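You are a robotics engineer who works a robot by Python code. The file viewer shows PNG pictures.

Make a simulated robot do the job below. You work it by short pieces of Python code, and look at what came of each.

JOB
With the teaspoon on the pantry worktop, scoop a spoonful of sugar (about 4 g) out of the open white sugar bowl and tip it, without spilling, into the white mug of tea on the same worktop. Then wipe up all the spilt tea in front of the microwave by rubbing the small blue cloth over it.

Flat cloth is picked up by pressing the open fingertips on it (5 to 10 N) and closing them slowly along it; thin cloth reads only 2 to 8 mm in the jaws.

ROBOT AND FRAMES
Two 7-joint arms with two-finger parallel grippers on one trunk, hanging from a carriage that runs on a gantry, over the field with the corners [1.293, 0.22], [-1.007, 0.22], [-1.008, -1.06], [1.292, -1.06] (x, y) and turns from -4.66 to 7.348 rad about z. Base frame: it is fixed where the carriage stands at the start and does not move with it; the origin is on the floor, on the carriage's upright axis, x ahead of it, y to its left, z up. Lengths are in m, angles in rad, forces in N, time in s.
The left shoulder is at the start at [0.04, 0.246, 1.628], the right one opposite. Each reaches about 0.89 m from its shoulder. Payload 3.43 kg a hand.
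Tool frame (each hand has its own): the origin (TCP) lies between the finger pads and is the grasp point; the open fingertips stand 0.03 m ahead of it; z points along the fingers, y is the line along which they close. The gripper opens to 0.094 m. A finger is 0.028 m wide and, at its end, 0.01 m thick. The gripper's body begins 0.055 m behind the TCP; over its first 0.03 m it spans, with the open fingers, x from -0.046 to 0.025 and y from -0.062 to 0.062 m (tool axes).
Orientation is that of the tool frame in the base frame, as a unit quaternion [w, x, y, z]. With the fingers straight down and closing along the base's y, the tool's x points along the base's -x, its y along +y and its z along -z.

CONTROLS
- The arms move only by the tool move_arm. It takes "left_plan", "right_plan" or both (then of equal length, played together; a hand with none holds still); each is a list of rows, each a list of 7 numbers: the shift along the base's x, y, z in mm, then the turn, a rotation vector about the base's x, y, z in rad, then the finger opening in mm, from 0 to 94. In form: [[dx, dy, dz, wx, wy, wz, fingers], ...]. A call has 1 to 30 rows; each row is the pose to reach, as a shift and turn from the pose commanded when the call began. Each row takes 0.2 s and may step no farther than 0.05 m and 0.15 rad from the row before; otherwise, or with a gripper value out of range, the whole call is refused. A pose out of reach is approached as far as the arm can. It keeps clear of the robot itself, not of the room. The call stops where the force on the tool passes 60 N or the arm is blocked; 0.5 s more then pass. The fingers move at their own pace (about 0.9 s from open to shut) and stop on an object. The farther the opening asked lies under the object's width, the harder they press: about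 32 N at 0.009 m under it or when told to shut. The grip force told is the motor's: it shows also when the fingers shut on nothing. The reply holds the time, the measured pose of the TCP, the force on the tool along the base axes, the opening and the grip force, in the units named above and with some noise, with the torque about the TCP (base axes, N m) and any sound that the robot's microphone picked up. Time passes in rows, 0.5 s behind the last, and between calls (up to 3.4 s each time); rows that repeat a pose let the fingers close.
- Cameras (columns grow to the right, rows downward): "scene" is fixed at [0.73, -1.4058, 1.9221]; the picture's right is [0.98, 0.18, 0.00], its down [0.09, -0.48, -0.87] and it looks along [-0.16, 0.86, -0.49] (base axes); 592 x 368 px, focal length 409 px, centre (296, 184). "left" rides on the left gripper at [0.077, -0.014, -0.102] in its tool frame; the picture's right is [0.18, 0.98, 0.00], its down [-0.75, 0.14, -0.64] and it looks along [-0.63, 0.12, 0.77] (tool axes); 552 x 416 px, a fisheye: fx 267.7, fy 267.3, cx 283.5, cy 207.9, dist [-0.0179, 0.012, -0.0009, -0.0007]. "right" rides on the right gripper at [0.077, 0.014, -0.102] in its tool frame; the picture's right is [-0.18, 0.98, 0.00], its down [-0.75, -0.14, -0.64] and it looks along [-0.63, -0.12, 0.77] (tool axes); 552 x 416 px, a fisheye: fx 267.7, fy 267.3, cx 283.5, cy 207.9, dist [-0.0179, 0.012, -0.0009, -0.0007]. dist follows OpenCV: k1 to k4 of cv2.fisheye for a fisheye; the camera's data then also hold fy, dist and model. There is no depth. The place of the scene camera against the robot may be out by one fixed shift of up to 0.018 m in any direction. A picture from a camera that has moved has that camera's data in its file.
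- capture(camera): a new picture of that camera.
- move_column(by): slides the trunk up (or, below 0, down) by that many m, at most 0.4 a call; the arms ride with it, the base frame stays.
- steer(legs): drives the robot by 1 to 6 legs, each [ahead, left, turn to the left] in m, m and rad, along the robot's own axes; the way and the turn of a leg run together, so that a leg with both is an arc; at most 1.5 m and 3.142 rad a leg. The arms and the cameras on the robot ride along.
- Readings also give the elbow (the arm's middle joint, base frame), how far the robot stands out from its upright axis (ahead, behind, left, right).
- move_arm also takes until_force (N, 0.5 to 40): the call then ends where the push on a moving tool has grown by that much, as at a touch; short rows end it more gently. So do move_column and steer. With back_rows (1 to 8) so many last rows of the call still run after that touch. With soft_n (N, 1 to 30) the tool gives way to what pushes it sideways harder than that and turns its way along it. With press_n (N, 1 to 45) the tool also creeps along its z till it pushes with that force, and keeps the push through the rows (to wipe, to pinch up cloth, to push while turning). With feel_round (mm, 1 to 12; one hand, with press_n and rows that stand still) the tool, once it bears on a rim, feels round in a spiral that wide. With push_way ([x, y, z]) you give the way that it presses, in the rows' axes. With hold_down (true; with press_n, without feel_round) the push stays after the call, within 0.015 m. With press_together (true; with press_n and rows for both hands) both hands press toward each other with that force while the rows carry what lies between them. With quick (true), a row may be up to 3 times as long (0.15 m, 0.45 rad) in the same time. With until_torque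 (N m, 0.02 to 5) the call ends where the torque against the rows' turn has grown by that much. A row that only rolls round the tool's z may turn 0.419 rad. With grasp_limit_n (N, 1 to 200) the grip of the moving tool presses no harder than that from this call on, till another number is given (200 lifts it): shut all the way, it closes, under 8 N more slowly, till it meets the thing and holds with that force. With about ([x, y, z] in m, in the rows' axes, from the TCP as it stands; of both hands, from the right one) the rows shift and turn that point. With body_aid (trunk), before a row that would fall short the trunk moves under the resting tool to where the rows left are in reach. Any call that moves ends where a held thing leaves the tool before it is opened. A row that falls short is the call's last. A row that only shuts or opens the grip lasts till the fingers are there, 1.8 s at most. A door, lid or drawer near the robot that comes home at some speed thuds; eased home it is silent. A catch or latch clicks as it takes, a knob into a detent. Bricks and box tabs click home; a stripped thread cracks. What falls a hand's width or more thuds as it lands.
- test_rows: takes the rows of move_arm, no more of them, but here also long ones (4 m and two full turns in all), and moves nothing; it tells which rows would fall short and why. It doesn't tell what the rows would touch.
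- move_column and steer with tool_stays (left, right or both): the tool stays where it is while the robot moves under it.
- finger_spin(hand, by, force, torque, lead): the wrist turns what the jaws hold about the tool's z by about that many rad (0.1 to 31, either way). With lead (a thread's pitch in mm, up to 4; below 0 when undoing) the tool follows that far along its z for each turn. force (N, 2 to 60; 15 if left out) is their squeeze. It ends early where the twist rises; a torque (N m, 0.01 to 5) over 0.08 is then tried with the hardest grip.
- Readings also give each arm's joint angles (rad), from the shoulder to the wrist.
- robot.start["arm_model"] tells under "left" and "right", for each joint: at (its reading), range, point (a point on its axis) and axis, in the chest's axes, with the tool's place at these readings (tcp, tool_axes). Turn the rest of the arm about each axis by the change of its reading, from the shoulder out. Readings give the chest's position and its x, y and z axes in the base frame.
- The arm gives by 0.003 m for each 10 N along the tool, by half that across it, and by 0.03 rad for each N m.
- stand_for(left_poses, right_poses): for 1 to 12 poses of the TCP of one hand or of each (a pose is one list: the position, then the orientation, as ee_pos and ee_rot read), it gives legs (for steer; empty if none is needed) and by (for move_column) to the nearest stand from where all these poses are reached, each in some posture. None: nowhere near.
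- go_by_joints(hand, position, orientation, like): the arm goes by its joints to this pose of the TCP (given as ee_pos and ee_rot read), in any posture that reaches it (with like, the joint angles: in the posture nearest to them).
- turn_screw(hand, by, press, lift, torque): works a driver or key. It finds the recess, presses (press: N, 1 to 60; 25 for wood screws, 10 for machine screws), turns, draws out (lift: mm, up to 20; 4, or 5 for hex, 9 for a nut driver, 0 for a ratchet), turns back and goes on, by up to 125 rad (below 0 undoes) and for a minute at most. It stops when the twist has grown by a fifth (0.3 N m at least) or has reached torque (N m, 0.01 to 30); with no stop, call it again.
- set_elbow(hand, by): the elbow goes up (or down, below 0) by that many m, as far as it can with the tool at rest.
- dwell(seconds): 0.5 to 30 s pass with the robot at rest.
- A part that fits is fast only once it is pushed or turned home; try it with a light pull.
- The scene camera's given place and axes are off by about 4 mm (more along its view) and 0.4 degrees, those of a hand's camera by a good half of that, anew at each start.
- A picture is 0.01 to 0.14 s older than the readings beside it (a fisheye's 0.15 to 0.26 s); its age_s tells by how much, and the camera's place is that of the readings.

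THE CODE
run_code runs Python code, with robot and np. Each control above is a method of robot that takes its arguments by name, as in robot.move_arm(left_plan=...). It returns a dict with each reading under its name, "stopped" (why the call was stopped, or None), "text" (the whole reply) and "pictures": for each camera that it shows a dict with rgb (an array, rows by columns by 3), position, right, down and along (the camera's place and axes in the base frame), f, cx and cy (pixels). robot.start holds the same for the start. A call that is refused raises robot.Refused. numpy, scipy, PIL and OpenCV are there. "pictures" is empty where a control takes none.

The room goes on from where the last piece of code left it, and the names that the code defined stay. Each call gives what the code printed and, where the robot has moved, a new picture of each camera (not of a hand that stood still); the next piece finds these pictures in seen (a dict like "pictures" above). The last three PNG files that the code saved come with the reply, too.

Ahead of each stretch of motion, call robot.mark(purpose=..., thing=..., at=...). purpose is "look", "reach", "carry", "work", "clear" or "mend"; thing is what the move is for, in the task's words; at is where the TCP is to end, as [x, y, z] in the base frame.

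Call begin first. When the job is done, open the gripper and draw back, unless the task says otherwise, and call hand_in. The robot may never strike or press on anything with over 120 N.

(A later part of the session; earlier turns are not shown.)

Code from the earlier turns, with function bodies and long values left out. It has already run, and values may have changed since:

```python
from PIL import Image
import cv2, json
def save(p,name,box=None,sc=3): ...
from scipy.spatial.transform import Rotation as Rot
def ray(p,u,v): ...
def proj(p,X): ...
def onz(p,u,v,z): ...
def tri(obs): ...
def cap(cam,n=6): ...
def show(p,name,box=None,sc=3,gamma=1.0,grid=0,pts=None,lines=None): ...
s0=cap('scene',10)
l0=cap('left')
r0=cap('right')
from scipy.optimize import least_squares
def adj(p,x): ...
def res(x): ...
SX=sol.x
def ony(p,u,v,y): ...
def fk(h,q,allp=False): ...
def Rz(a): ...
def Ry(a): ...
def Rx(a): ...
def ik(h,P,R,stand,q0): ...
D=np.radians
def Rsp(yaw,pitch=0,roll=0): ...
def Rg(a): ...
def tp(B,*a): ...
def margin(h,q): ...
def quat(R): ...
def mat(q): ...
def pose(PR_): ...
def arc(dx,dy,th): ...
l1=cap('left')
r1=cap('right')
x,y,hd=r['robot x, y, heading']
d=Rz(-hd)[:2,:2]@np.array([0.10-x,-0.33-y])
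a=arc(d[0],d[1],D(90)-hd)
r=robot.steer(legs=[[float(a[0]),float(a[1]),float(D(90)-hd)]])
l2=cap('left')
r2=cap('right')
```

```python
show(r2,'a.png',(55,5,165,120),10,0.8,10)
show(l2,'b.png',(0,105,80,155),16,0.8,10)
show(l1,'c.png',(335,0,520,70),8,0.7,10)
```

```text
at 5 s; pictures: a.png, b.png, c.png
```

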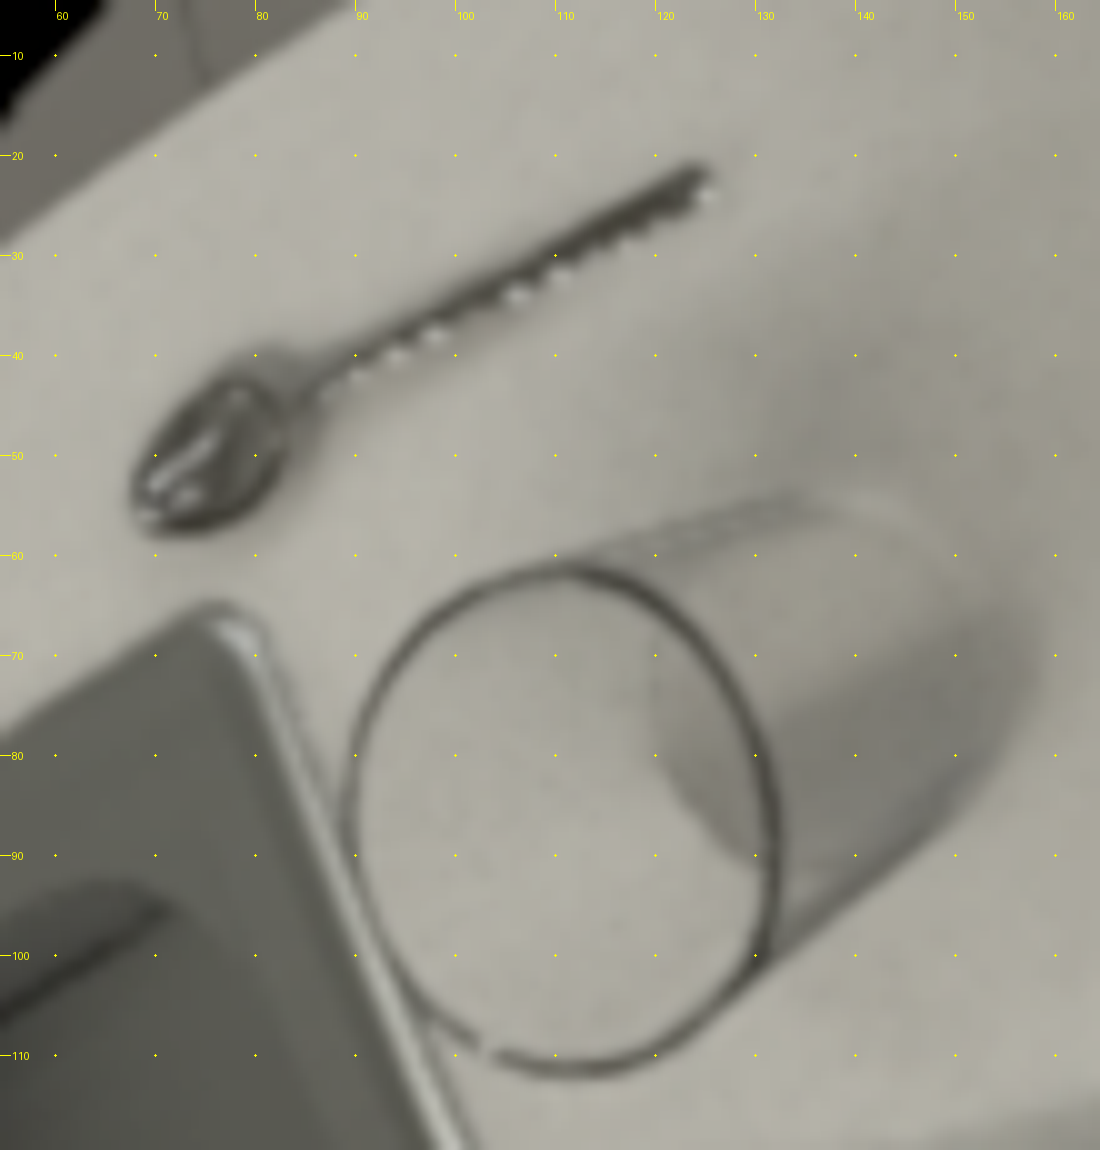

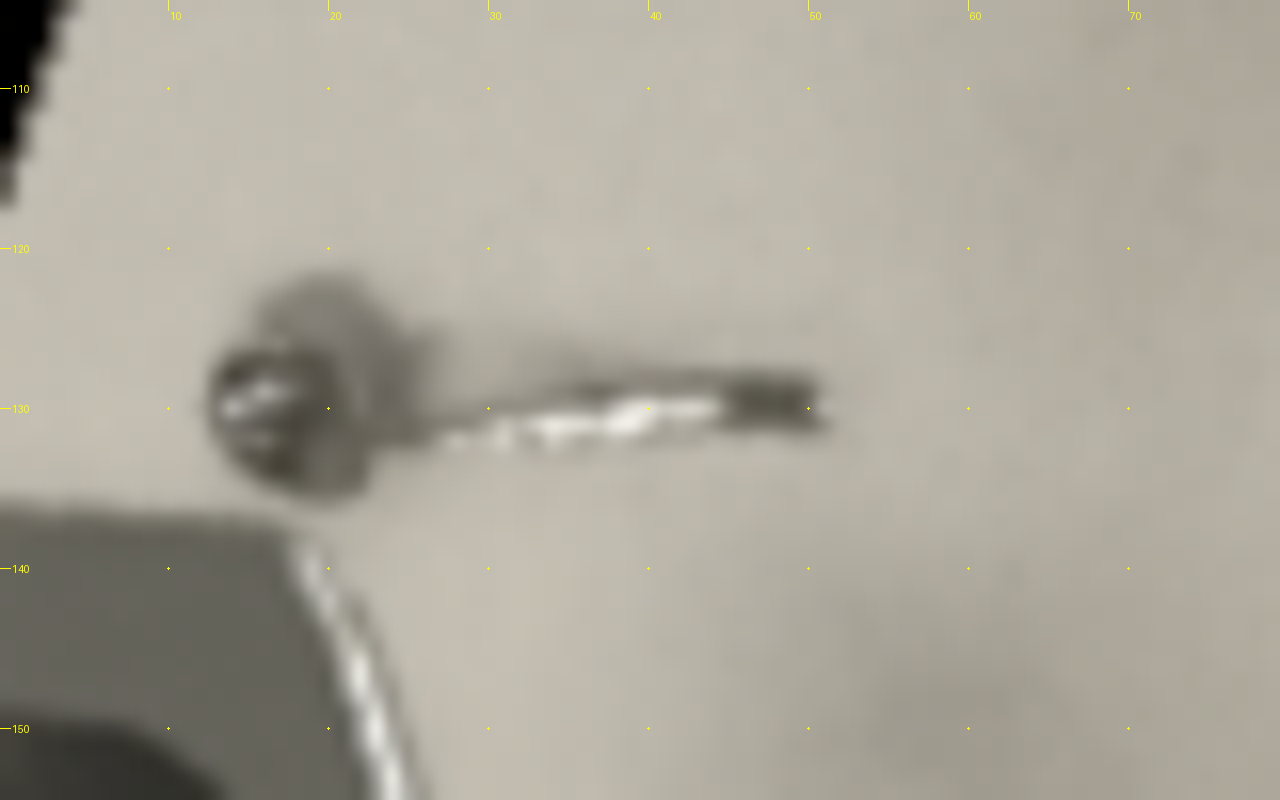

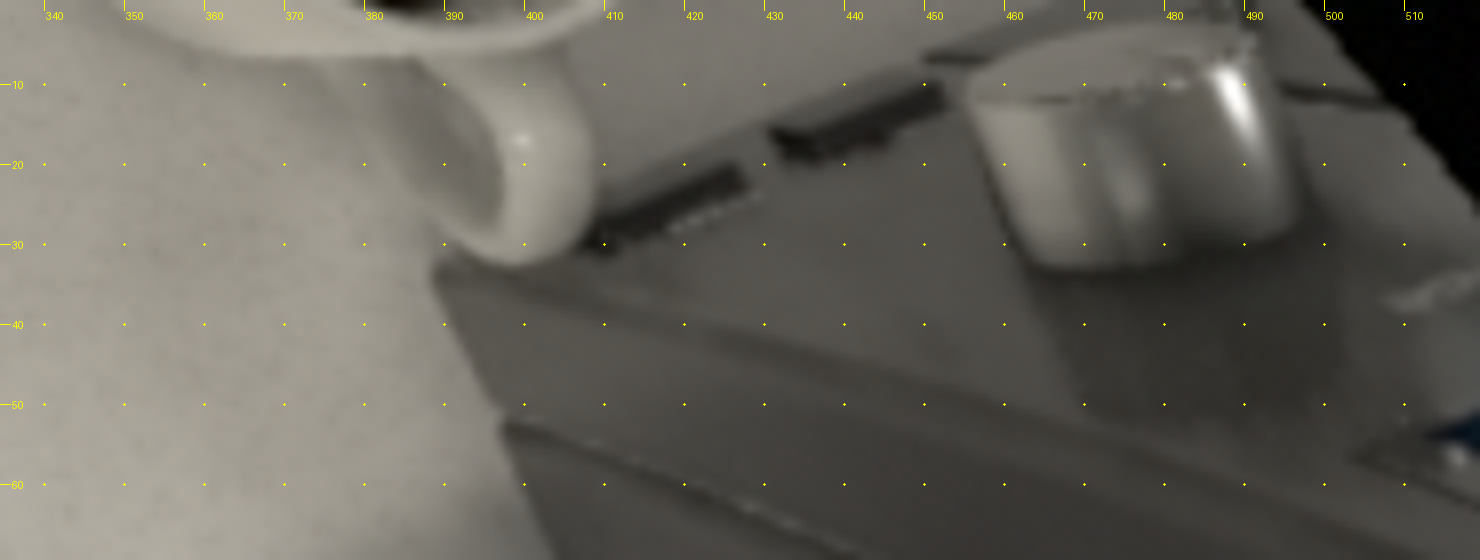

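```python
V=dict(l0=l0,l1=l1,l2=l2,r0=r0,r1=r1,r2=r2,s0=s0)
def adjl(p,x):
    A=np.stack([p['right'],p['down'],p['along']],1)
    return adj(p,np.r_[A@x[:3],A@x[3:]])
PTS={'hend':[('l0',150.3,115.7),('r1',194.3,11.3),('l1',94.8,145.3),('r2',125.6,22.2),('l2',51.3,129.8),('s0',261.3,220.8)],
     'bctr':[('r0',286.4,17.8),('r1',161.8,74.2),('l1',73,178.7),('r2',75.3,50.2),('l2',17.5,131.1),('s0',287.5,222)],
     'tip':[('r0',289.5,32),('r1',156.7,85.8),('l1',71,184.3),('r2',68.2,56.8),('l2',12.6,129.7),('s0',292.4,222.5)],
     'root':[('r0',283.5,3.7),('r1',166.3,62.6),('l1',76,173.3),('r2',82.7,45.3),('l2',22,132.3)],
     'mwc':[('l1',388.5,33),('r2',449.5,53),('s0',166,192.5)]}
CIR={'sugar':dict(x0=[.125,.211,.97,.036],o=dict(r2=[(255,78.7),(240,83.3),(232,92),(229.3,103),(231.5,114),(238,121),(255,126.8),(266,125),(281.5,104),(278.3,91),(270,82.8)],
        l1=[(203,163),(215,159.8),(228,163),(236,168.7),(241.5,184),(236,196),(201,193),(196.3,186.5)],l0=[(250.3,5),(253.7,19),(264,29.8),(281,34),(298,30.3),(311,19),(315.3,5)],s0=[(232,188),(233,181),(224.8,185),(240,184.5)])),
     'mug':dict(x0=[-.209,.085,1.0,.04],o=dict(l2=[(303,206.5),(288,211),(278.7,225),(283,236.5),(301,242.2),(312,241),(322,234.5),(327,223),(322.5,212.5)],r2=[(464.3,6),(466,18),(472.5,29),(486,35.8),(498,31),(503.3,16)],s0=[(152,190),(156,182),(145,187.5)])),
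     'glass':dict(x0=[.322,.12,.995,.037],o=dict(r2=[(110,61.3),(95,69.3),(89.3,87),(94,102),(112,111.7),(126,106),(131.8,90),(126,70.5)],l0=[(183,123),(160.5,145),(215.8,151),(166,130.5),(208,168)],r1=[(203.8,49),(212,28),(225,19.8),(210,67),(224,76.2)]))}
def bundle(V,PTS,CIR,verbose=True):
    vk=list(V);pk=list(PTS);ck=list(CIR)
    x0=np.r_[np.zeros(12),SX,np.zeros(6*len(vk)),np.concatenate([tri([(V[v],a,b) for v,a,b in PTS[k]])[0] for k in pk]),np.concatenate([CIR[k]['x0'] for k in ck])]
    n0=18+6*len(vk);n1=n0+3*len(pk)
    def cams(x):
        return {k:adj(adj(V[k],x[12:18]) if k[0]=='s' else adjl(V[k],x[:6] if k[0]=='l' else x[6:12]),x[18+6*i:24+6*i]) for i,k in enumerate(vk)}
    def f(x):
        C=cams(x);r=[]
        for i,k in enumerate(pk):
            for v,a,b in PTS[k]: r+=list((proj(C[v],x[n0+3*i:n0+3*i+3])[0]-(a,b))/0.6)
        for i,k in enumerate(ck):
            c=x[n1+4*i:n1+4*i+4]
            for v,L in CIR[k]['o'].items():
                for a,b in L:
                    X=onz(C[v],a,b,c[2]);dist=np.linalg.norm(X-C[v]['position'])
                    r.append((np.linalg.norm(X[:2]-c[:2])-c[3])/(dist/C[v]['f']*0.7))
        pr=np.r_[x[:12]/np.tile([.0025]*3+[.004]*3,2),x[12:15]/.01,x[15:18]/.006,x[18:n0]/np.tile([.0006]*3+[.001]*3,len(vk))]
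        return np.r_[r,pr]
    s=least_squares(f,x0,x_scale=0.001);x=s.x
    cov=np.sqrt(np.diag(np.linalg.inv(s.jac.T@s.jac)))
    if verbose:
        print('L',x[:6],'R',x[6:12],'S',x[12:18],'rms',np.sqrt(np.mean(s.fun**2)),'max',abs(s.fun).max())
        for i,k in enumerate(pk): print(k,x[n0+3*i:n0+3*i+3],cov[n0+3*i:n0+3*i+3])
        for i,k in enumerate(ck): print(k,x[n1+4*i:n1+4*i+4],cov[n1+4*i:n1+4*i+4])
    return x,cams(x),{k:x[n0+3*i:n0+3*i+3] for i,k in enumerate(pk)},{k:x[n1+4*i:n1+4*i+4] for i,k in enumerate(ck)}
BX,C,PP,CC=bundle(V,PTS,CIR)
def ortho(p,c,half,z,n=400):
    xs=np.linspace(c[0]-half,c[0]+half,n);ys=np.linspace(c[1]+half,c[1]-half,n)
    X,Y=np.meshgrid(xs,ys);uv=proj(p,np.stack([X.ravel(),Y.ravel(),np.full(n*n,z)],1)).astype(np.float32)
    return cv2.remap(np.asarray(p['rgb'],np.float32),uv[:,0].reshape(n,n),uv[:,1].reshape(n,n),cv2.INTER_CUBIC)
rows=[np.hstack([ortho(C[v],CC['sugar'],0.05,z,360) for v in('l0','l1','r2')]) for z in (0.955,0.945,0.935)]
Image.fromarray(np.clip(np.vstack(rows)*1.8,0,255).astype(np.uint8)).save('a.png')
```

```text
L [-0.0005  0.0006  0.0016  0.0025  0.0014 -0.0013] R [-0.0005 -0.0009 -0.0016  0.0017  0.0009  0.0006] S [ 0.0038 -0.0018  0.0047  0.0034  0.0052 -0.0047] rms 0.45579788894685547 max 1.4149396805297936
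hend [0.3148 0.0247 0.9107] [0.0011 0.0011 0.0032]
bctr [0.4301 0.0269 0.9186] [0.0015 0.0012 0.0033]
tip [0.4535 0.0277 0.9169] [0.0016 0.0012 0.0033]
root [0.4074 0.0268 0.9214] [0.0015 0.0011 0.0033]
mwc [-0.1956  0.1631  0.9257] [0.0028 0.0021 0.0045]
sugar [0.1267 0.2101 0.9743 0.0366] [0.0011 0.0017 0.0028 0.0003]
mug [-0.2079  0.0842  1.0044  0.0377] [0.0023 0.0018 0.0028 0.0004]
glass [0.3216 0.1201 0.9999 0.0388] [0.0013 0.0013 0.003  0.0003]
at 5 s; pictures: a.png
```

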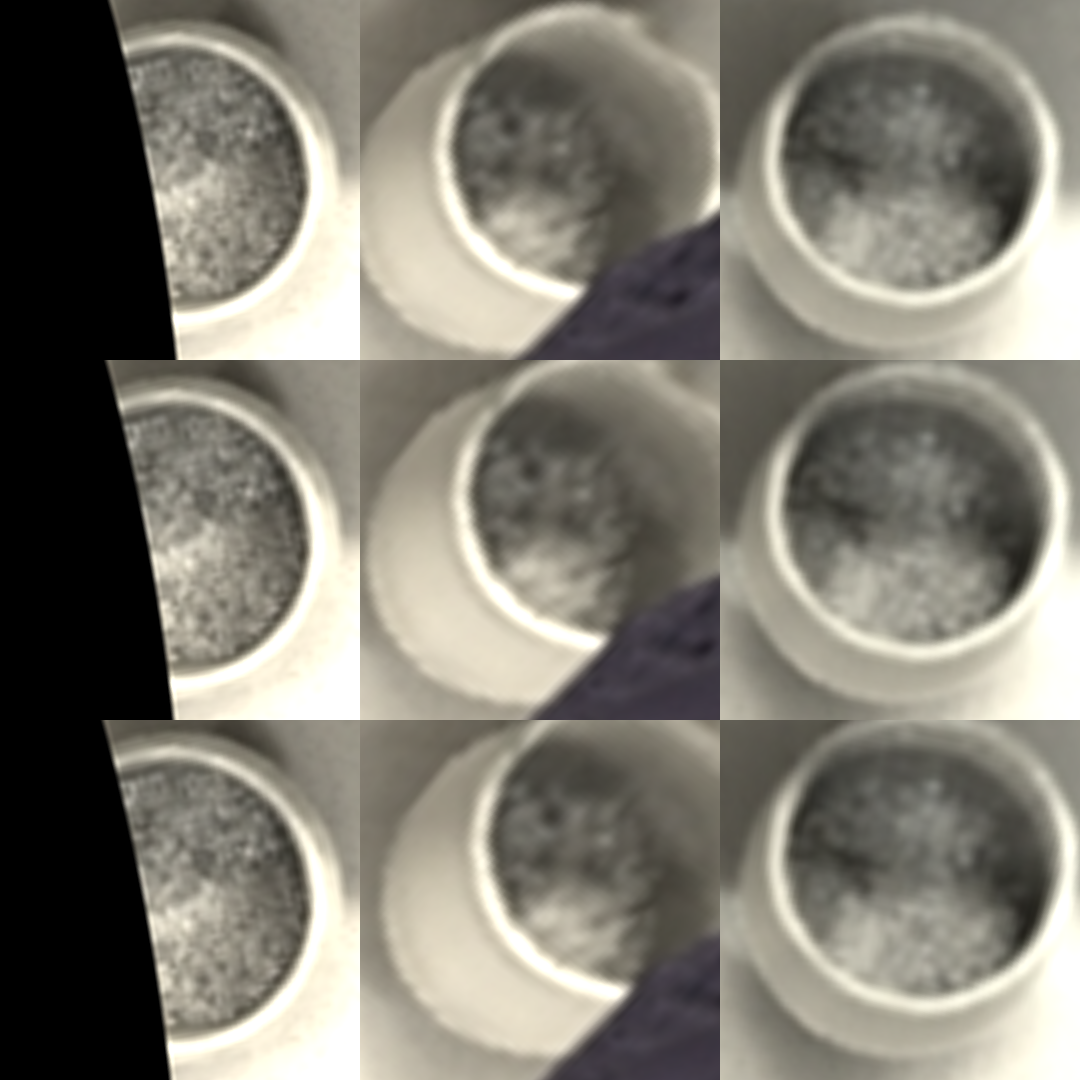

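```python
def intool(p,P,R):
    q=dict(p);q['position']=R.T@(np.array(p['position'])-P)
    for k in('right','down','along'): q[k]=R.T@np.array(p[k])
    return q
rt=intool(C['r2'],np.array(r['right_ee_pos']),mat(r['right_ee_rot']))
print(rt['position'],rt['along'])
def onx(p,u,v,x):
    o,d=ray(p,u,v); return o+d*(x-o[0])/d[0]
for uv in [(134,262),(432,225)]: print('rail',onz(rt,*uv,-0.055),onx(rt,*uv,0.025))
for uv in [(118,307),(455,277),(99,390),(485,375)]: print('rail top/housing',onx(rt,*uv,0.02),onx(rt,*uv,0.025))
for uv in [(200.5,159.5),(190,161),(215,194),(365,131.5),(376,130.5),(366,172)]: print('tip',onz(rt,*uv,0.03))
show(r2,'a.png',(90,110,500,416),3.5,0.55,20)
show(s0,'b.png',(280,100,335,185),12,0.6,10)
show(l2,'c.png',(10,310,110,416),10,0.55,10)
```

```text
[ 0.0786  0.014  -0.1035] [-0.6296 -0.1184  0.7679]
rail [ 0.0249 -0.047  -0.055 ] [ 0.025  -0.047  -0.0551]
rail [ 0.0248  0.0466 -0.055 ] [ 0.025   0.0465 -0.0552]
rail top/housing [ 0.02   -0.0516 -0.07  ] [ 0.025  -0.046  -0.0729]
rail top/housing [ 0.02    0.0487 -0.0705] [ 0.025   0.0457 -0.0734]
rail top/housing [ 0.02   -0.0486 -0.0986] [ 0.025  -0.0432 -0.099 ]
rail top/housing [ 0.02   0.047 -0.098] [ 0.025   0.0441 -0.0984]
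tip [ 0.0146 -0.0476  0.03  ]
tip [ 0.0152 -0.0545  0.03  ]
tip [-0.0114 -0.0473  0.03  ]
tip [0.0148 0.0478 0.03  ]
tip [0.0147 0.0543 0.03  ]
tip [-0.0123  0.0478  0.03  ]
at 5 s; pictures: a.png, b.png, c.png
```

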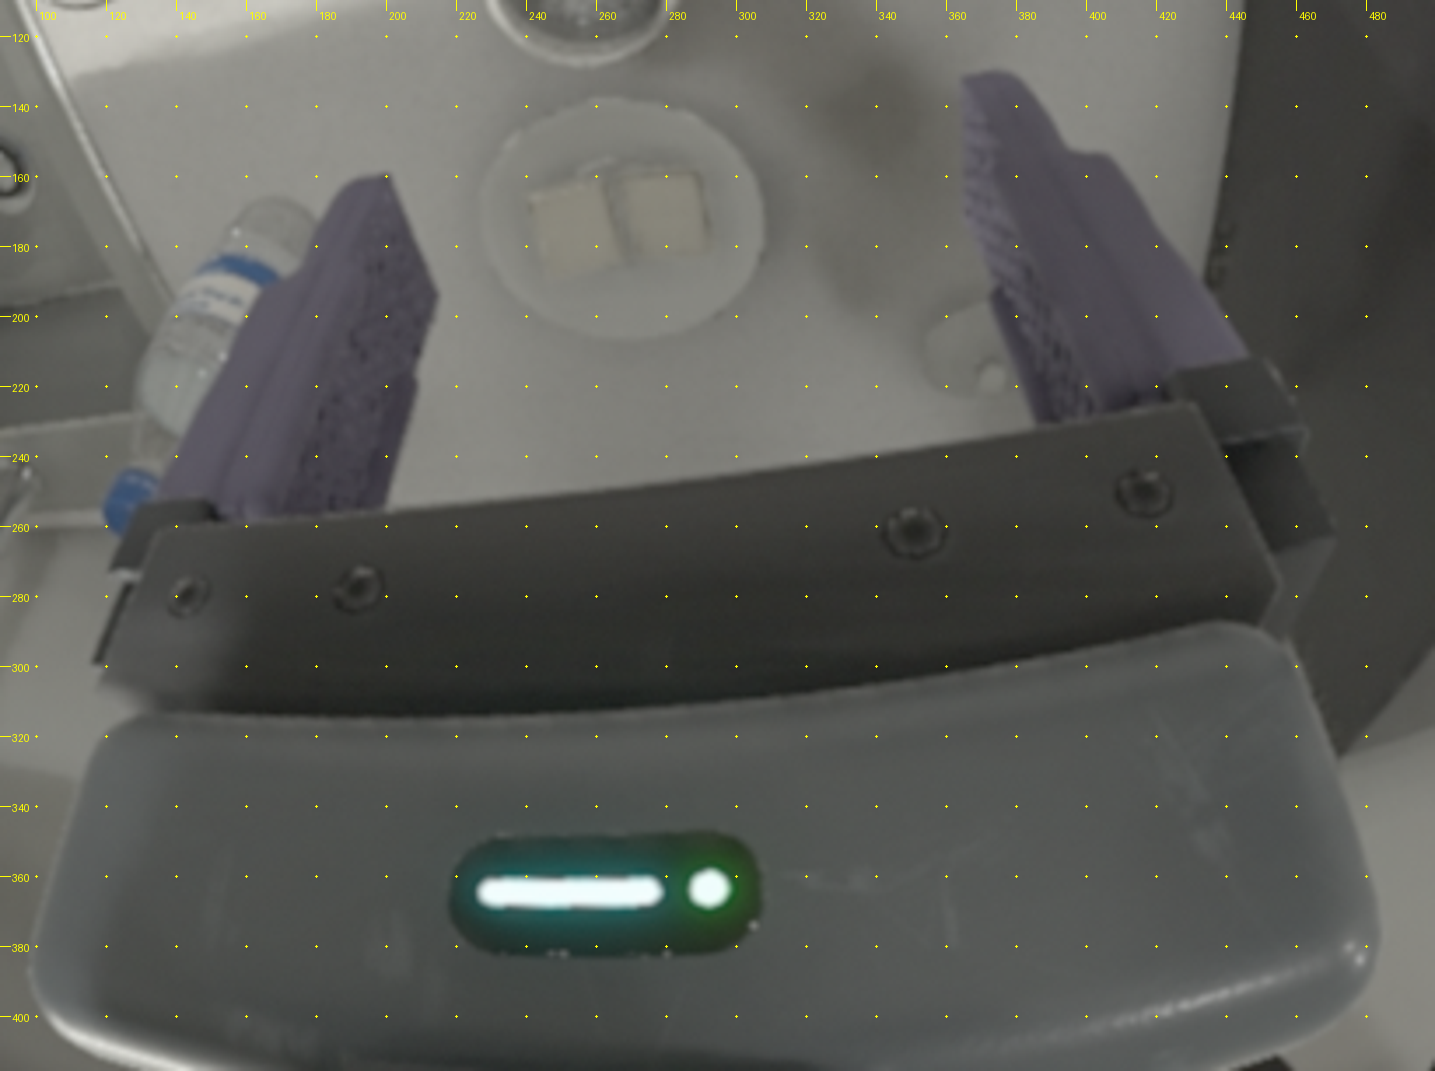

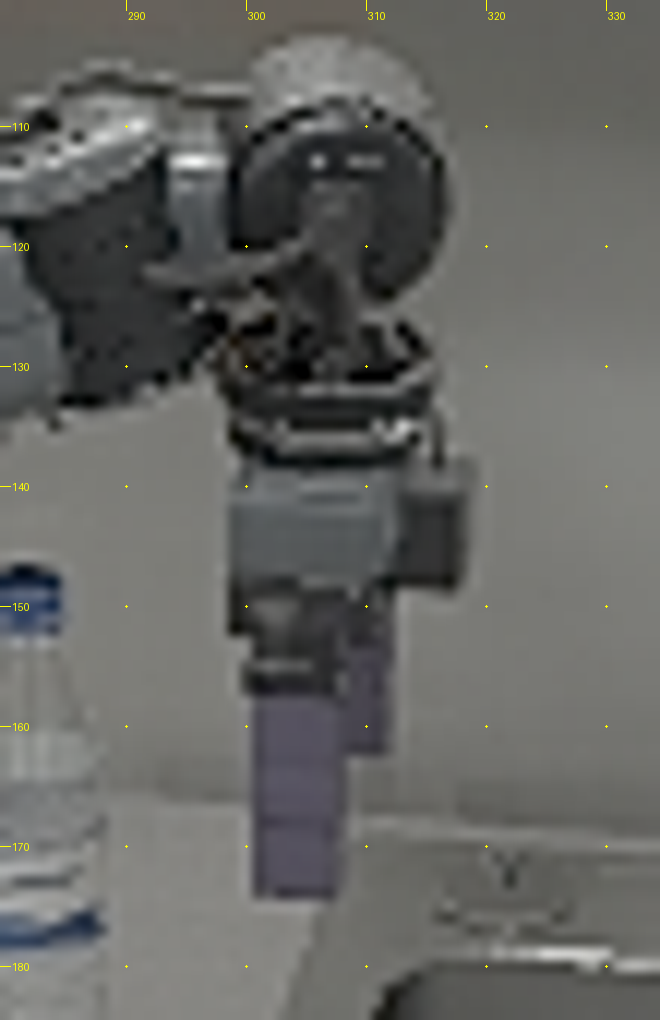

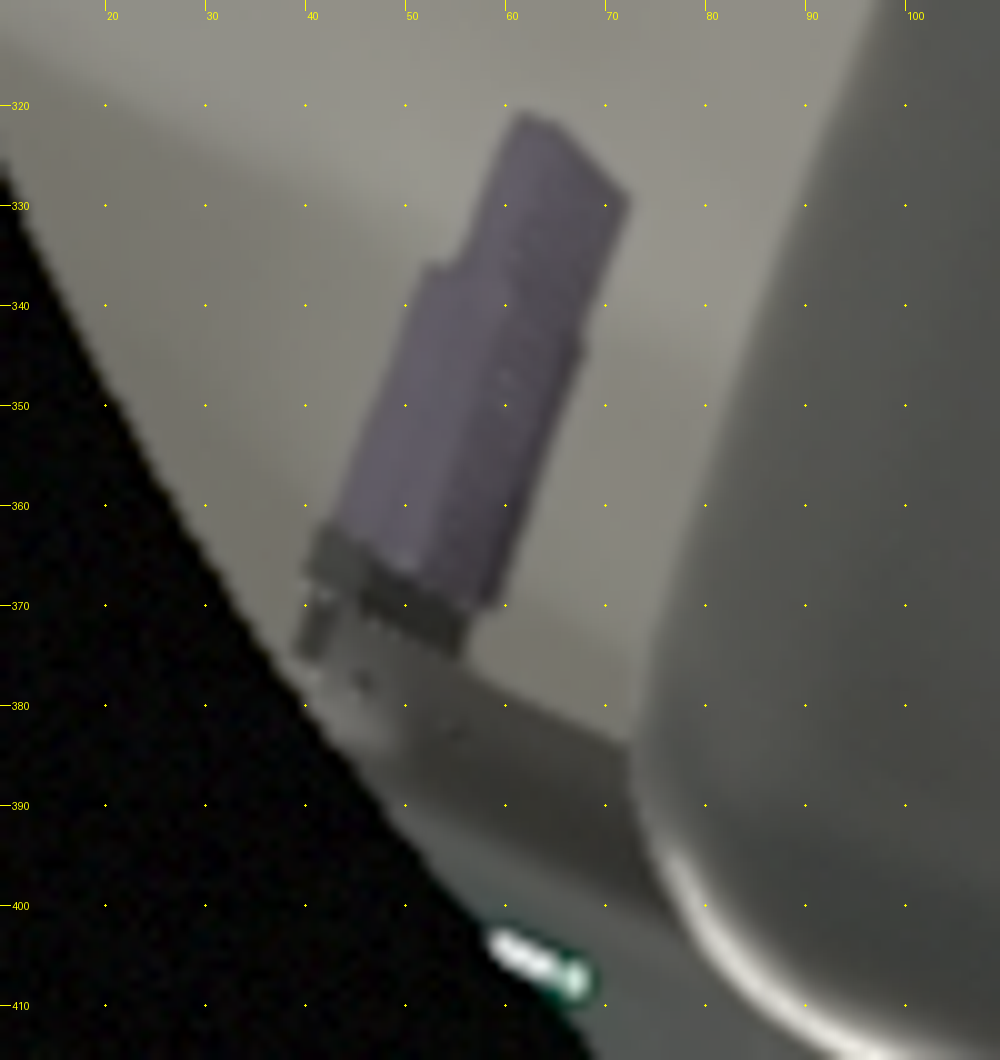

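```python
from scipy.spatial.transform import Slerp
from scipy.interpolate import CubicSpline
last=r
CMD={}
def sync(h,r=None):
    r=r or last
    CMD[h]=[np.array(r[h+'_ee_pos'],float),mat(r[h+'_ee_rot']),CMD[h][2] if h in CMD else 94.]
sync('left');sync('right')
def mkrows(h,poses):
    P0,R0,_=CMD[h]
    return [[float(v) for v in list((P-P0)*1000)+list(Rot.from_matrix(R@R0.T).as_rotvec())+[g]] for P,R,g in poses]
def path(h,wps,step=0.04,astep=0.12,n=None,ease=True,smooth=True,start=None):
    W=[start or CMD[h]]+[[np.array(w[0],float),w[1],w[2]] for w in wps]
    d=[max(np.linalg.norm(b[0]-a[0])/step,Rot.from_matrix(b[1]@a[1].T).magnitude()/astep,1e-3) for a,b in zip(W,W[1:])]
    t=np.r_[0,np.cumsum(d)]
    if n is None: n=max(1,int(np.ceil(t[-1]+(2 if ease else 0))))
    w=np.ones(n)
    if ease and n>=4: w[0]=w[-1]=0.33;w[1]=w[-2]=0.7
    ts=np.minimum(np.cumsum(w)/w.sum()*t[-1],t[-1])
    Ps=np.array([w[0] for w in W])
    from scipy.interpolate import PchipInterpolator,interp1d
    fP=PchipInterpolator(t,Ps) if smooth and len(W)>2 else interp1d(t,Ps,axis=0)
    sl=Slerp(t,Rot.from_matrix([w[1] for w in W]))
    return [[fP(x),sl(x).as_matrix(),float(np.interp(x,t,[w[2] for w in W]))] for x in ts]
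def brief(r,h):
    print('t',r['time_s'],'stop:',r['stopped'],'|',{k[len(h)+1:]:r[k] for k in r if k.startswith(h+'_')},'chest',r.get('chest position'))
def run(h,poses,test=True,**kw):
    global last
    rows=mkrows(h,poses)
    r=robot.move_arm(**{h+'_plan':rows},**kw);last=r
    CMD[h]=list(poses[-1])
    P=np.array(r[h+'_ee_pos']);R=mat(r[h+'_ee_rot'])
    brief(r,h);print('err mm',(P-CMD[h][0])*1000,'rad',Rot.from_matrix(R@CMD[h][1].T).as_rotvec())
    ex=[l for l in r['text'].split('\n') if not l.startswith(('left_','right_','time_s','trunk','robot x','stands','chest'))]
    if ex: print(ex)
    return r
def test(h,poses): 
    t=robot.test_rows(**{h+'_plan':mkrows(h,poses)});print(t['text']);return t
YAW0=1.25
RGR=Rz(D(YAW0))@Rg(D(22))
ps=path('right',[([0.328,0.024,1.015],RGR,32)],astep=0.13)
print(len(ps));t=test('right',ps);print(t.keys())
```

```text
15
right hand would fall short: row 3, 4, 5, 6, 7, 8, 9, 10, 11, 12, 13, 14, 15 (row 3: the arm would meet the robot's body; short by 0.007 m and 0.035 rad; another posture of the arm reaches the last pose; with body_aid the robot looks for a place from which the rows are in reach)
dict_keys(['stopped', 'text', 'right hand would fall short', 'pictures'])
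at 5 s; pictures: scene
```

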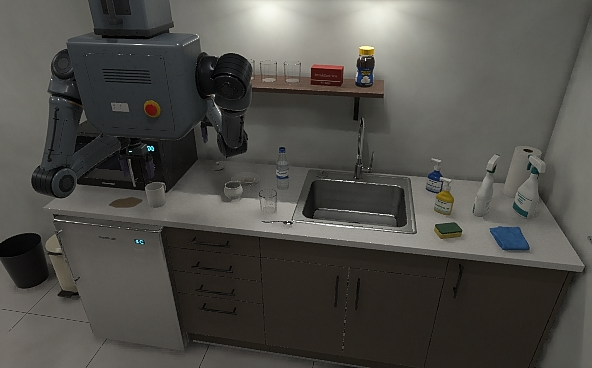

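```python
R0=CMD['right'][1]
for mid,yw in (([0.23,0.13,1.17],40),([0.25,0.15,1.19],40),([0.28,0.14,1.19],50)):
    ps=path('right',[(mid,Rz(D(yw))@R0,65),([0.328,0.024,1.015],RGR,32)],astep=0.13)
    print(len(ps));t=test('right',ps)
```

```text
15
right hand would fall short: row 3, 4, 5, 6, 7, 8, 9, 10, 11, 12, 13, 14, 15 (row 3: the arm would meet the robot's body; short by 0.032 m and 0.122 rad; another posture of the arm reaches the last pose; with body_aid the robot looks for a place from which the rows are in reach)
15
right hand would fall short: row 2, 3, 4, 5, 6, 7, 8, 9, 10, 11, 12, 13, 14, 15 (row 2: the arm would meet the robot's body; short by 0.018 m and 0.052 rad; another posture of the arm reaches the last pose; with body_aid the robot looks for a place from which the rows are in reach)
15
right hand would fall short: row 2, 3, 4, 5, 6, 7, 8, 9, 10, 11, 12, 13, 14, 15 (row 2: the arm would meet the robot's body; short by 0.009 m and 0.035 rad; another posture of the arm reaches the last pose; with body_aid the robot looks for a place from which the rows are in reach)
at 5 s; pictures: scene
```

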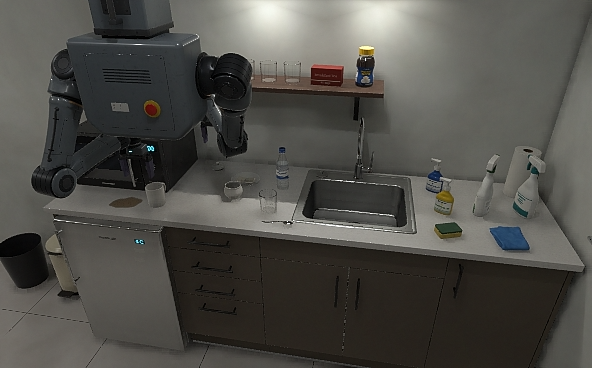

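```python
for mid,yw in (([0.17,0.12,1.11],20),([0.17,0.12,1.11],8),([0.15,0.13,1.10],0),([0.13,0.12,1.12],20)):
    ps=path('right',[(mid,Rz(D(yw))@R0,65),([0.328,0.024,1.015],RGR,32)],astep=0.13)
    print(len(ps));t=test('right',ps)
```

```text
16
every row is in reach
18
every row is in reach
19
every row is in reach
16
every row is in reach
at 5 s; pictures: scene
```

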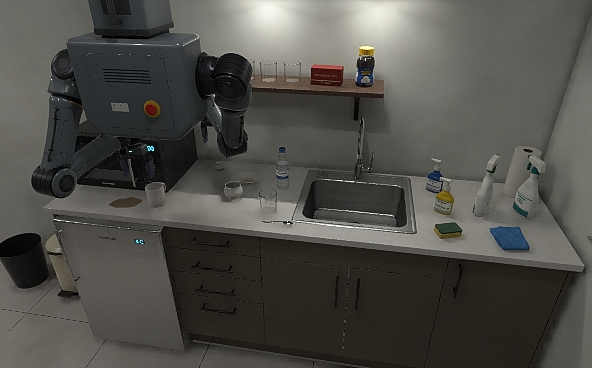

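```python
robot.mark(purpose='reach',thing='teaspoon',at=[0.335,0.025,0.942])
ps=path('right',[([0.17,0.115,1.11],Rz(D(20))@R0,60),([0.328,0.024,1.015],RGR,32)],astep=0.13)
r=run('right',ps)
r3=cap('right');l3=cap('left');s3=cap('scene');R3=r
show(r3,'a.png',(190,0,370,220),5.5,0.8,10)
```

```text
t 8.6 stop: None | {'ee_pos': [0.3262, 0.023, 1.0135], 'ee_rot': [-0.001, 0.982, 0.011, 0.189], 'force': [0.4, 0.1, 0.6], 'moment': [-0.03, 0.03, -0.01], 'finger_gap': 0.0318, 'finger_force': 0.1, 'joint angles': [0.012, 0.38, -0.602, 1.541, -0.305, -1.55, -0.674], 'elbow': [0.4516, -0.2571, 1.3059]} chest [0.0975, -0.3318, 1.6281]
err mm [-1.8 -1.  -1.5] rad [-0.0023  0.0037  0.0002]
["right joints allow a turn about the tool's z of: [5.236, -4.363]"]
at 9 s; pictures: scene, right, a.png
```

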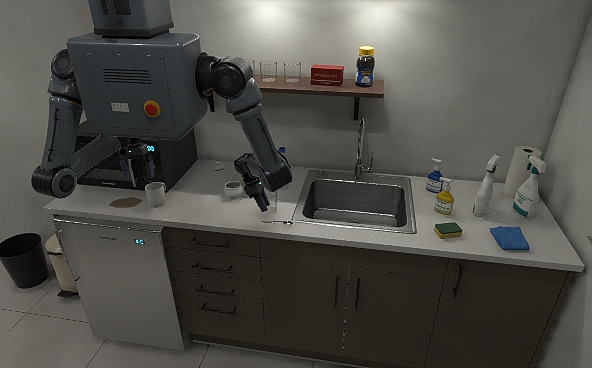

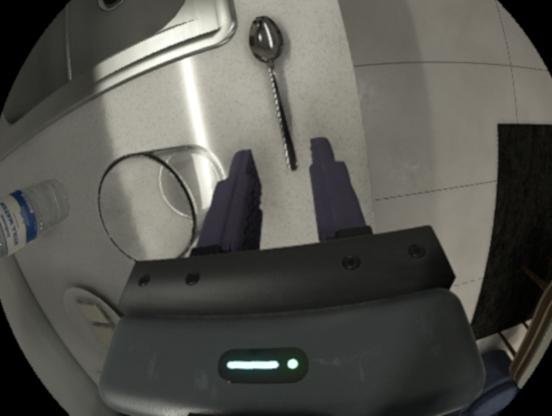

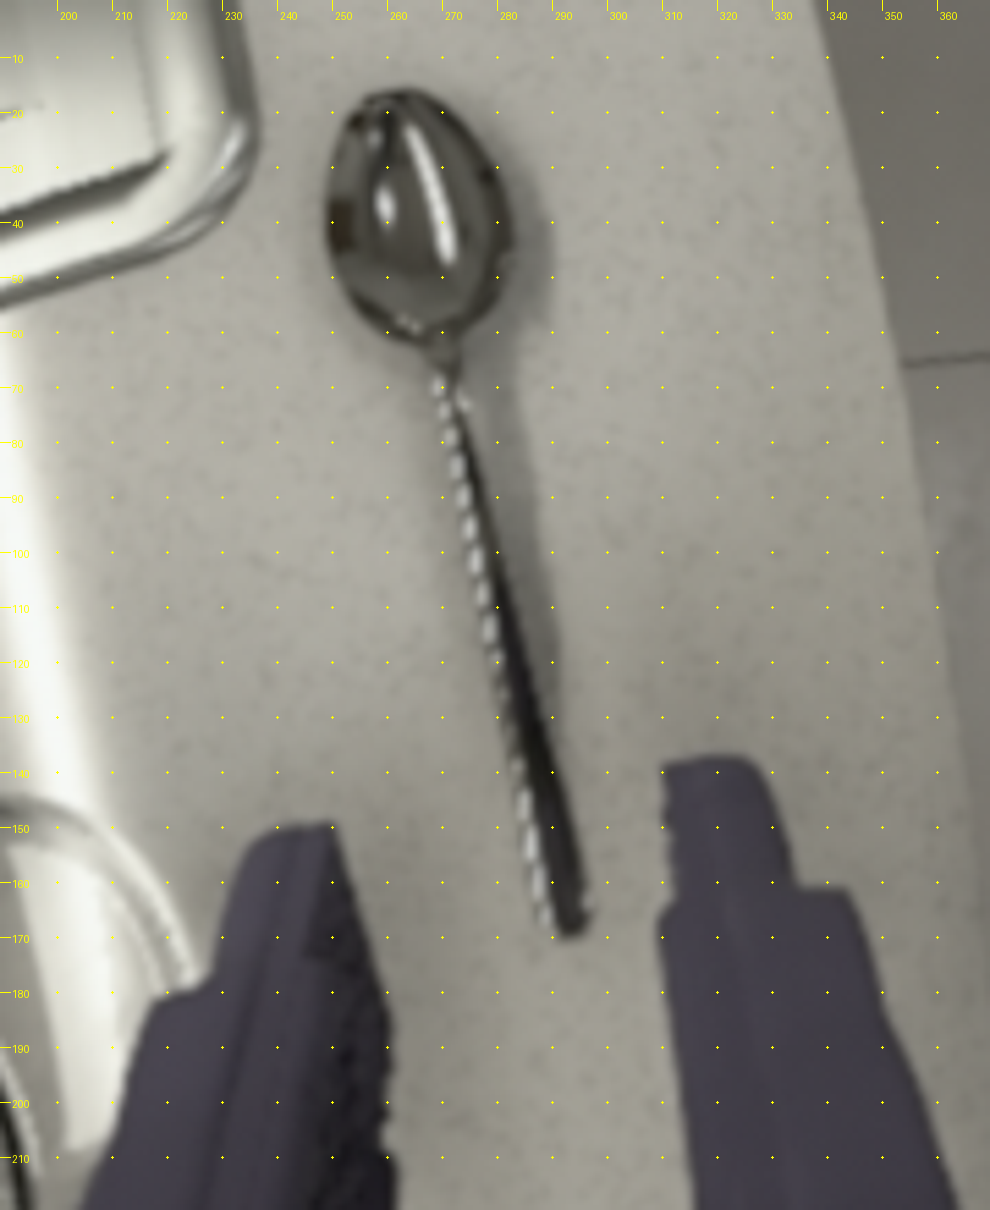

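```python
V['r3']=r3
PTS['hend'].append(('r3',292.3,170.3));PTS['bctr'].append(('r3',265.4,39));PTS['tip'].append(('r3',261.5,15.6));PTS['root'].append(('r3',269.5,62))
CIR['glass']['o']['r3']=[]
show(r3,'a.png',(85,135,235,275),7,0.8,10)
BX,C,PP,CC=bundle(V,PTS,CIR)
for (a,b,v,z) in ((286.5,297,165,.911),(284,294,150,.912),(280.3,289.3,130,.914),(277,284.3,110,.916),(272.3,279.3,90,.919),(268,274,70,.921),(248.5,282.7,40,.918)):
    A=onz(C['r3'],a,v,z);B=onz(C['r3'],b,v,z);print((A+B)/2,abs(A-B)[1])
show(s3,'b.png',(250,205,300,235),24,0.8,10)
```

```text
L [ 0.0027  0.0031  0.0011  0.0017 -0.0018  0.0015] R [ 0.0004  0.0039 -0.0007  0.0024 -0.0025  0.0037] S [ 0.0091 -0.0089  0.0078  0.0037  0.0068 -0.0055] rms 0.5630303111682267 max 1.5634962711639606
hend [0.3176 0.0249 0.9086] [0.0006 0.0006 0.0026]
bctr [0.4341 0.0278 0.9173] [0.0009 0.0006 0.0028]
tip [0.4579 0.0282 0.9155] [0.0011 0.0006 0.0029]
root [0.4117 0.0276 0.9196] [0.0009 0.0006 0.0029]
mwc [-0.1978  0.168   0.9237] [0.0024 0.0016 0.0044]
sugar [0.1281 0.2139 0.9732 0.037 ] [0.0008 0.001  0.0025 0.0002]
mug [-0.2107  0.0885  1.0031  0.0381] [0.0016 0.0014 0.0026 0.0003]
glass [0.3248 0.1221 0.9989 0.0393] [0.001  0.0007 0.0027 0.0003]
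[0.3226 0.0238 0.911 ] 0.008930276138886951
[0.3359 0.0241 0.912 ] 0.008380793422957087
[0.3534 0.0248 0.914 ] 0.007401530781978118
[0.3705 0.0255 0.916 ] 0.005914422298428812
[0.3875 0.0265 0.919 ] 0.0055861277439244045
[0.4047 0.0276 0.921 ] 0.004756836003582388
[0.4332 0.0282 0.918 ] 0.02782190769867693
at 9 s; pictures: a.png, b.png
```

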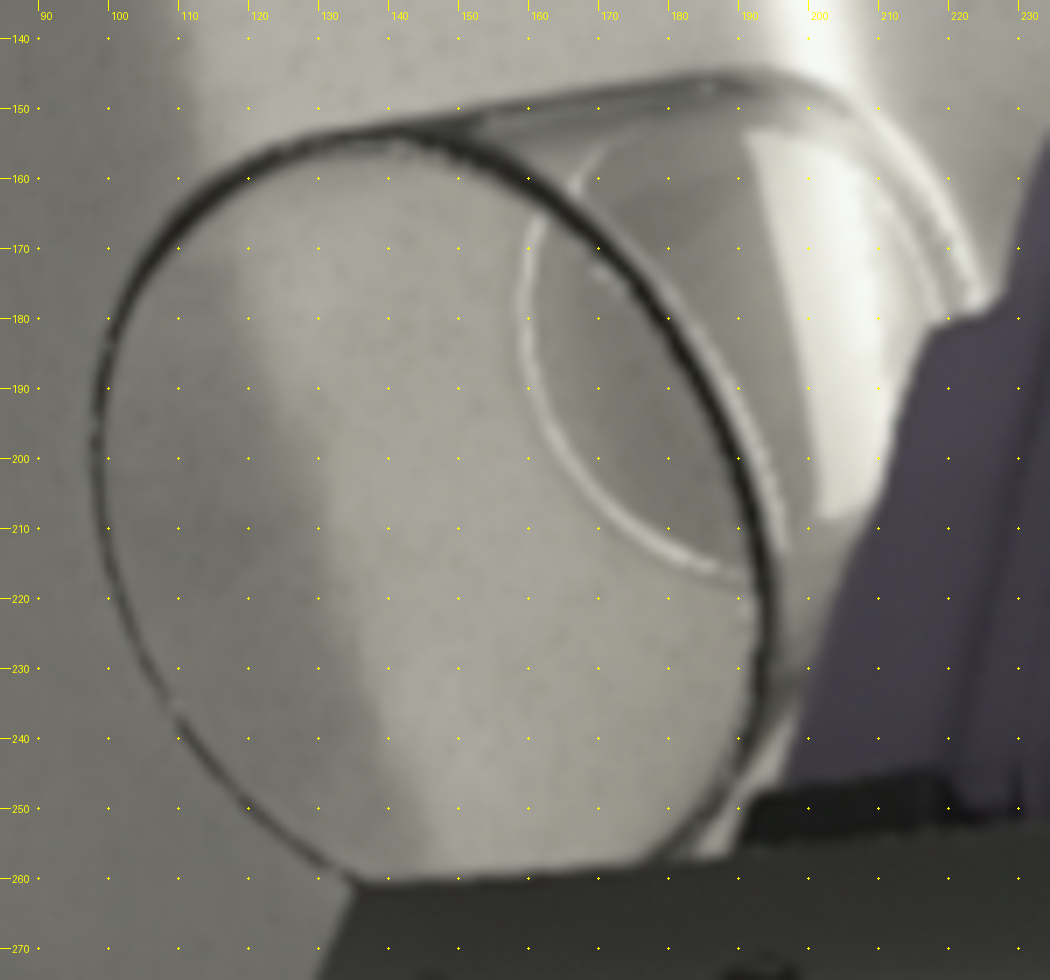

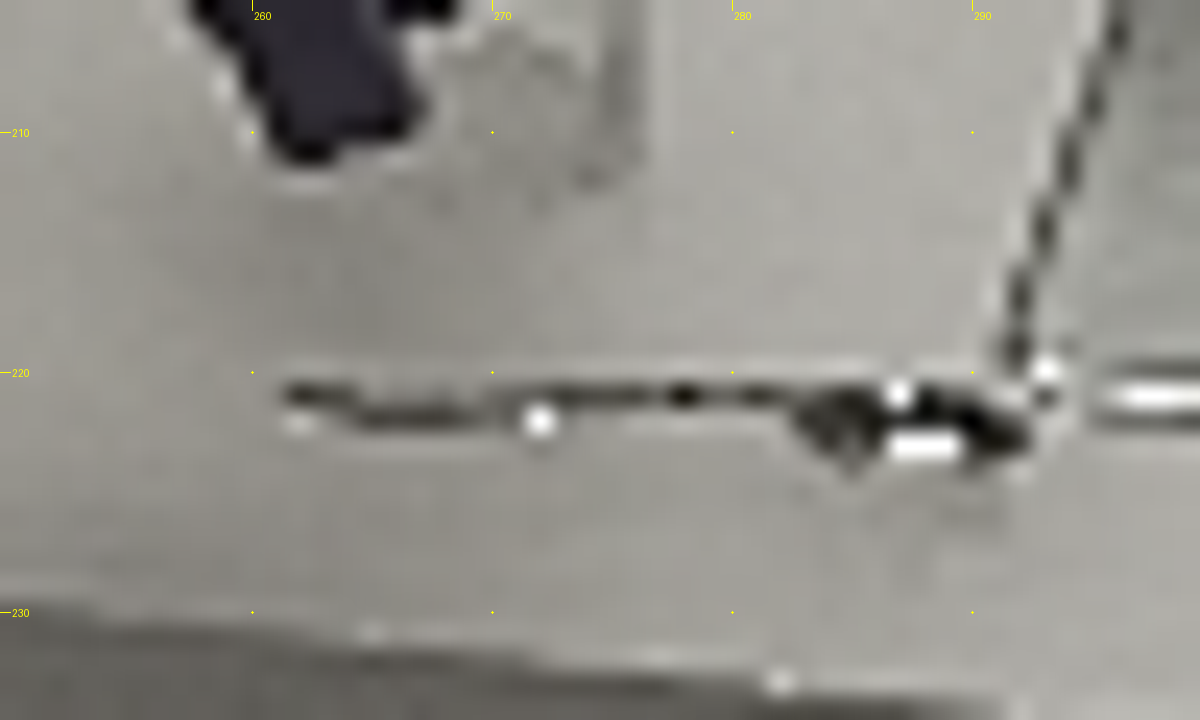

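```python
YAW0=1.8
RGR=Rz(D(YAW0))@Rg(D(17))
ps=path('right',[([0.3485,0.0255,0.951],RGR,24)],step=0.02)
r=run('right',ps)
r4=cap('right');R4=r
if r['stopped'] is None and np.linalg.norm(r['right_force'])<3:
    ps=path('right',[([0.3485,0.0255,0.933],RGR,24)],n=12,ease=False)
    r=run('right',ps,until_force=3)
    r5=cap('right');R5=r
    show(r5,'a.png',(190,0,370,260),4.5,0.8,10)
```

```text
t 10.3 stop: None | {'ee_pos': [0.3479, 0.0219, 0.9509], 'ee_rot': [-0.002, 0.989, 0.014, 0.149], 'force': [0.1, 0.2, 0.4], 'moment': [0.0, 0.0, 0.0], 'finger_gap': 0.0251, 'finger_force': 0.1, 'joint angles': [0.045, 0.387, -0.613, 1.328, -0.353, -1.293, -0.644], 'elbow': [0.4528, -0.2466, 1.3085]} chest [0.0975, -0.3318, 1.6284]
err mm [-0.6 -3.6 -0.1] rad [-0.0001 -0.0024 -0.0031]
["right joints allow a turn about the tool's z of: [3.316, -4.189]"]
t 12.4 stop: stopped in row 8 (right hand): the force on the tool changed by as much as was asked; the commanded pose now lies on the row's line, as far along as the tool got | {'ee_pos': [0.3478, 0.0246, 0.942], 'ee_rot': [-0.002, 0.989, 0.014, 0.149], 'force': [0.2, 0.1, 0.2], 'moment': [0.01, 0.0, -0.02], 'finger_gap': 0.0251, 'finger_force': 0.7, 'joint angles': [0.061, 0.382, -0.63, 1.292, -0.34, -1.269, -0.646], 'elbow': [0.4521, -0.2426, 1.3132]} chest [0.0975, -0.3318, 1.6284]
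err mm [-0.7 -0.9  9. ] rad [-0.0001 -0.0024 -0.0031]
["right joints allow a turn about the tool's z of: [3.316, -4.189]", "stopped in row 8 (right hand): the force on the tool changed by as much as was asked; the commanded pose now lies on the row's line, as far along as the tool got"]
at 12 s; pictures: scene, right, a.png
```

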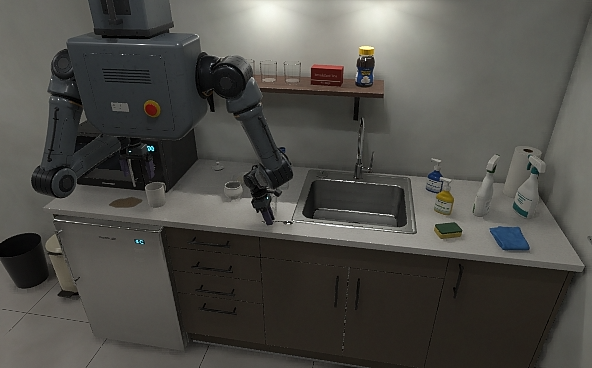

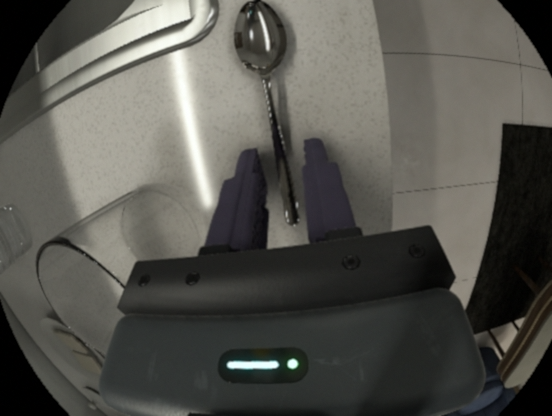

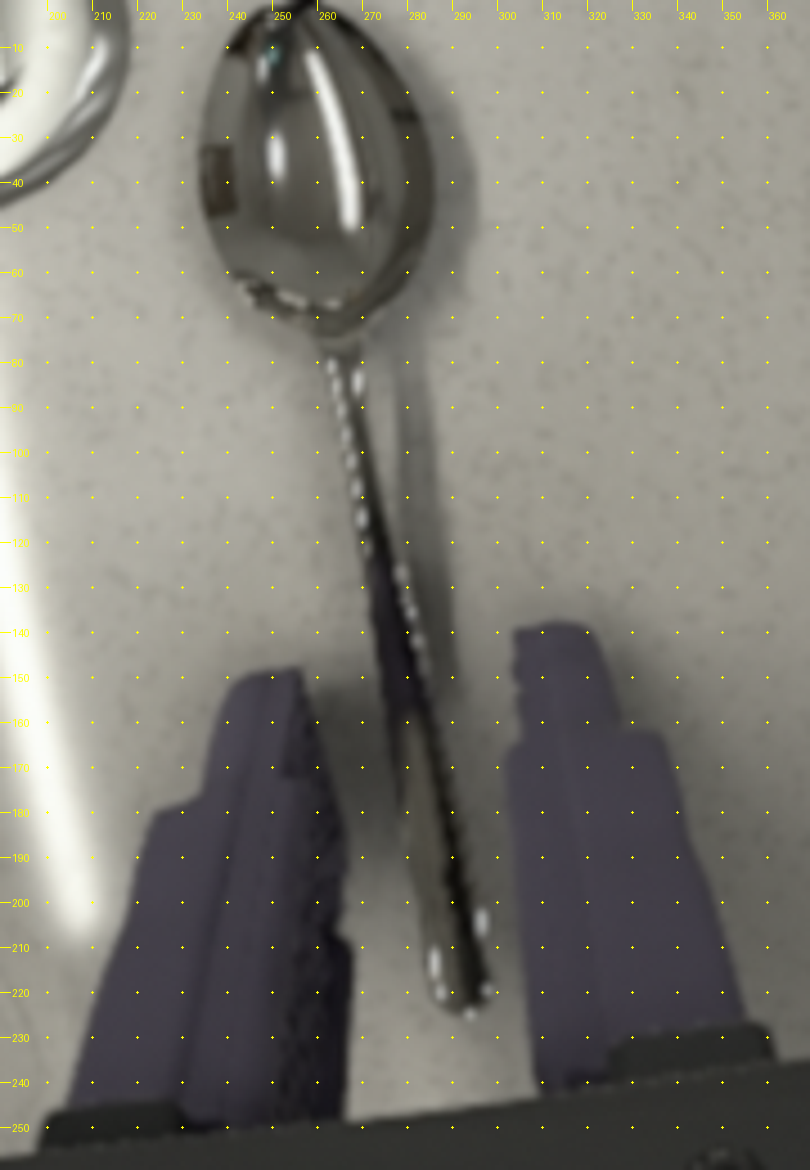

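```python
for nm,p,rr in(('3',r3,R3),('4',r4,R4),('5',r5,R5)):
    print(nm,intool(p,np.array(rr['right_ee_pos']),mat(rr['right_ee_rot']))['position'],p['position'])
print([robot.capture(camera='right')['pictures']['right']['position'] for _ in range(4)])
CMD['right']=[np.array([0.3485,0.0255,0.942]),RGR,24]
P=CMD['right'][0]+[0,0,-0.0007]
r=run('right',[[P,RGR,g] for g in (18,12,6,0,0)])
r6=cap('right');R6=r
show(r6,'a.png',(190,0,370,260),4.5,0.8,10)
```

```text
3 [ 0.0781  0.0141 -0.1017] [0.3613 0.0099 1.137 ]
4 [ 0.0782  0.013  -0.1028] [0.3927 0.0102 1.0722]
5 [ 0.0768  0.015  -0.1043] [0.3909 0.0108 1.0643]
[array([0.3909, 0.0108, 1.0643]), array([0.3909, 0.0108, 1.0643]), array([0.3909, 0.0108, 1.0643]), array([0.3909, 0.0108, 1.0643])]
t 18.8 stop: None | {'ee_pos': [0.348, 0.0247, 0.9437], 'ee_rot': [-0.001, 0.989, 0.014, 0.149], 'force': [-0.4, 0.0, 0.4], 'mean force': [0.11, 0.01, 0.04], 'moment': [0.01, -0.01, 0.02], 'finger_gap': 0.0076, 'finger_force': 5.0, 'joint angles': [0.063, 0.38, -0.628, 1.286, -0.342, -1.271, -0.648], 'elbow': [0.4483, -0.2392, 1.3083]} chest [0.0975, -0.3318, 1.6284]
err mm [-0.5 -0.8  2.4] rad [-0.0021 -0.0024 -0.0034]
["right joints allow a turn about the tool's z of: [3.316, -4.189]"]
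at 19 s; pictures: scene, right, a.png
```

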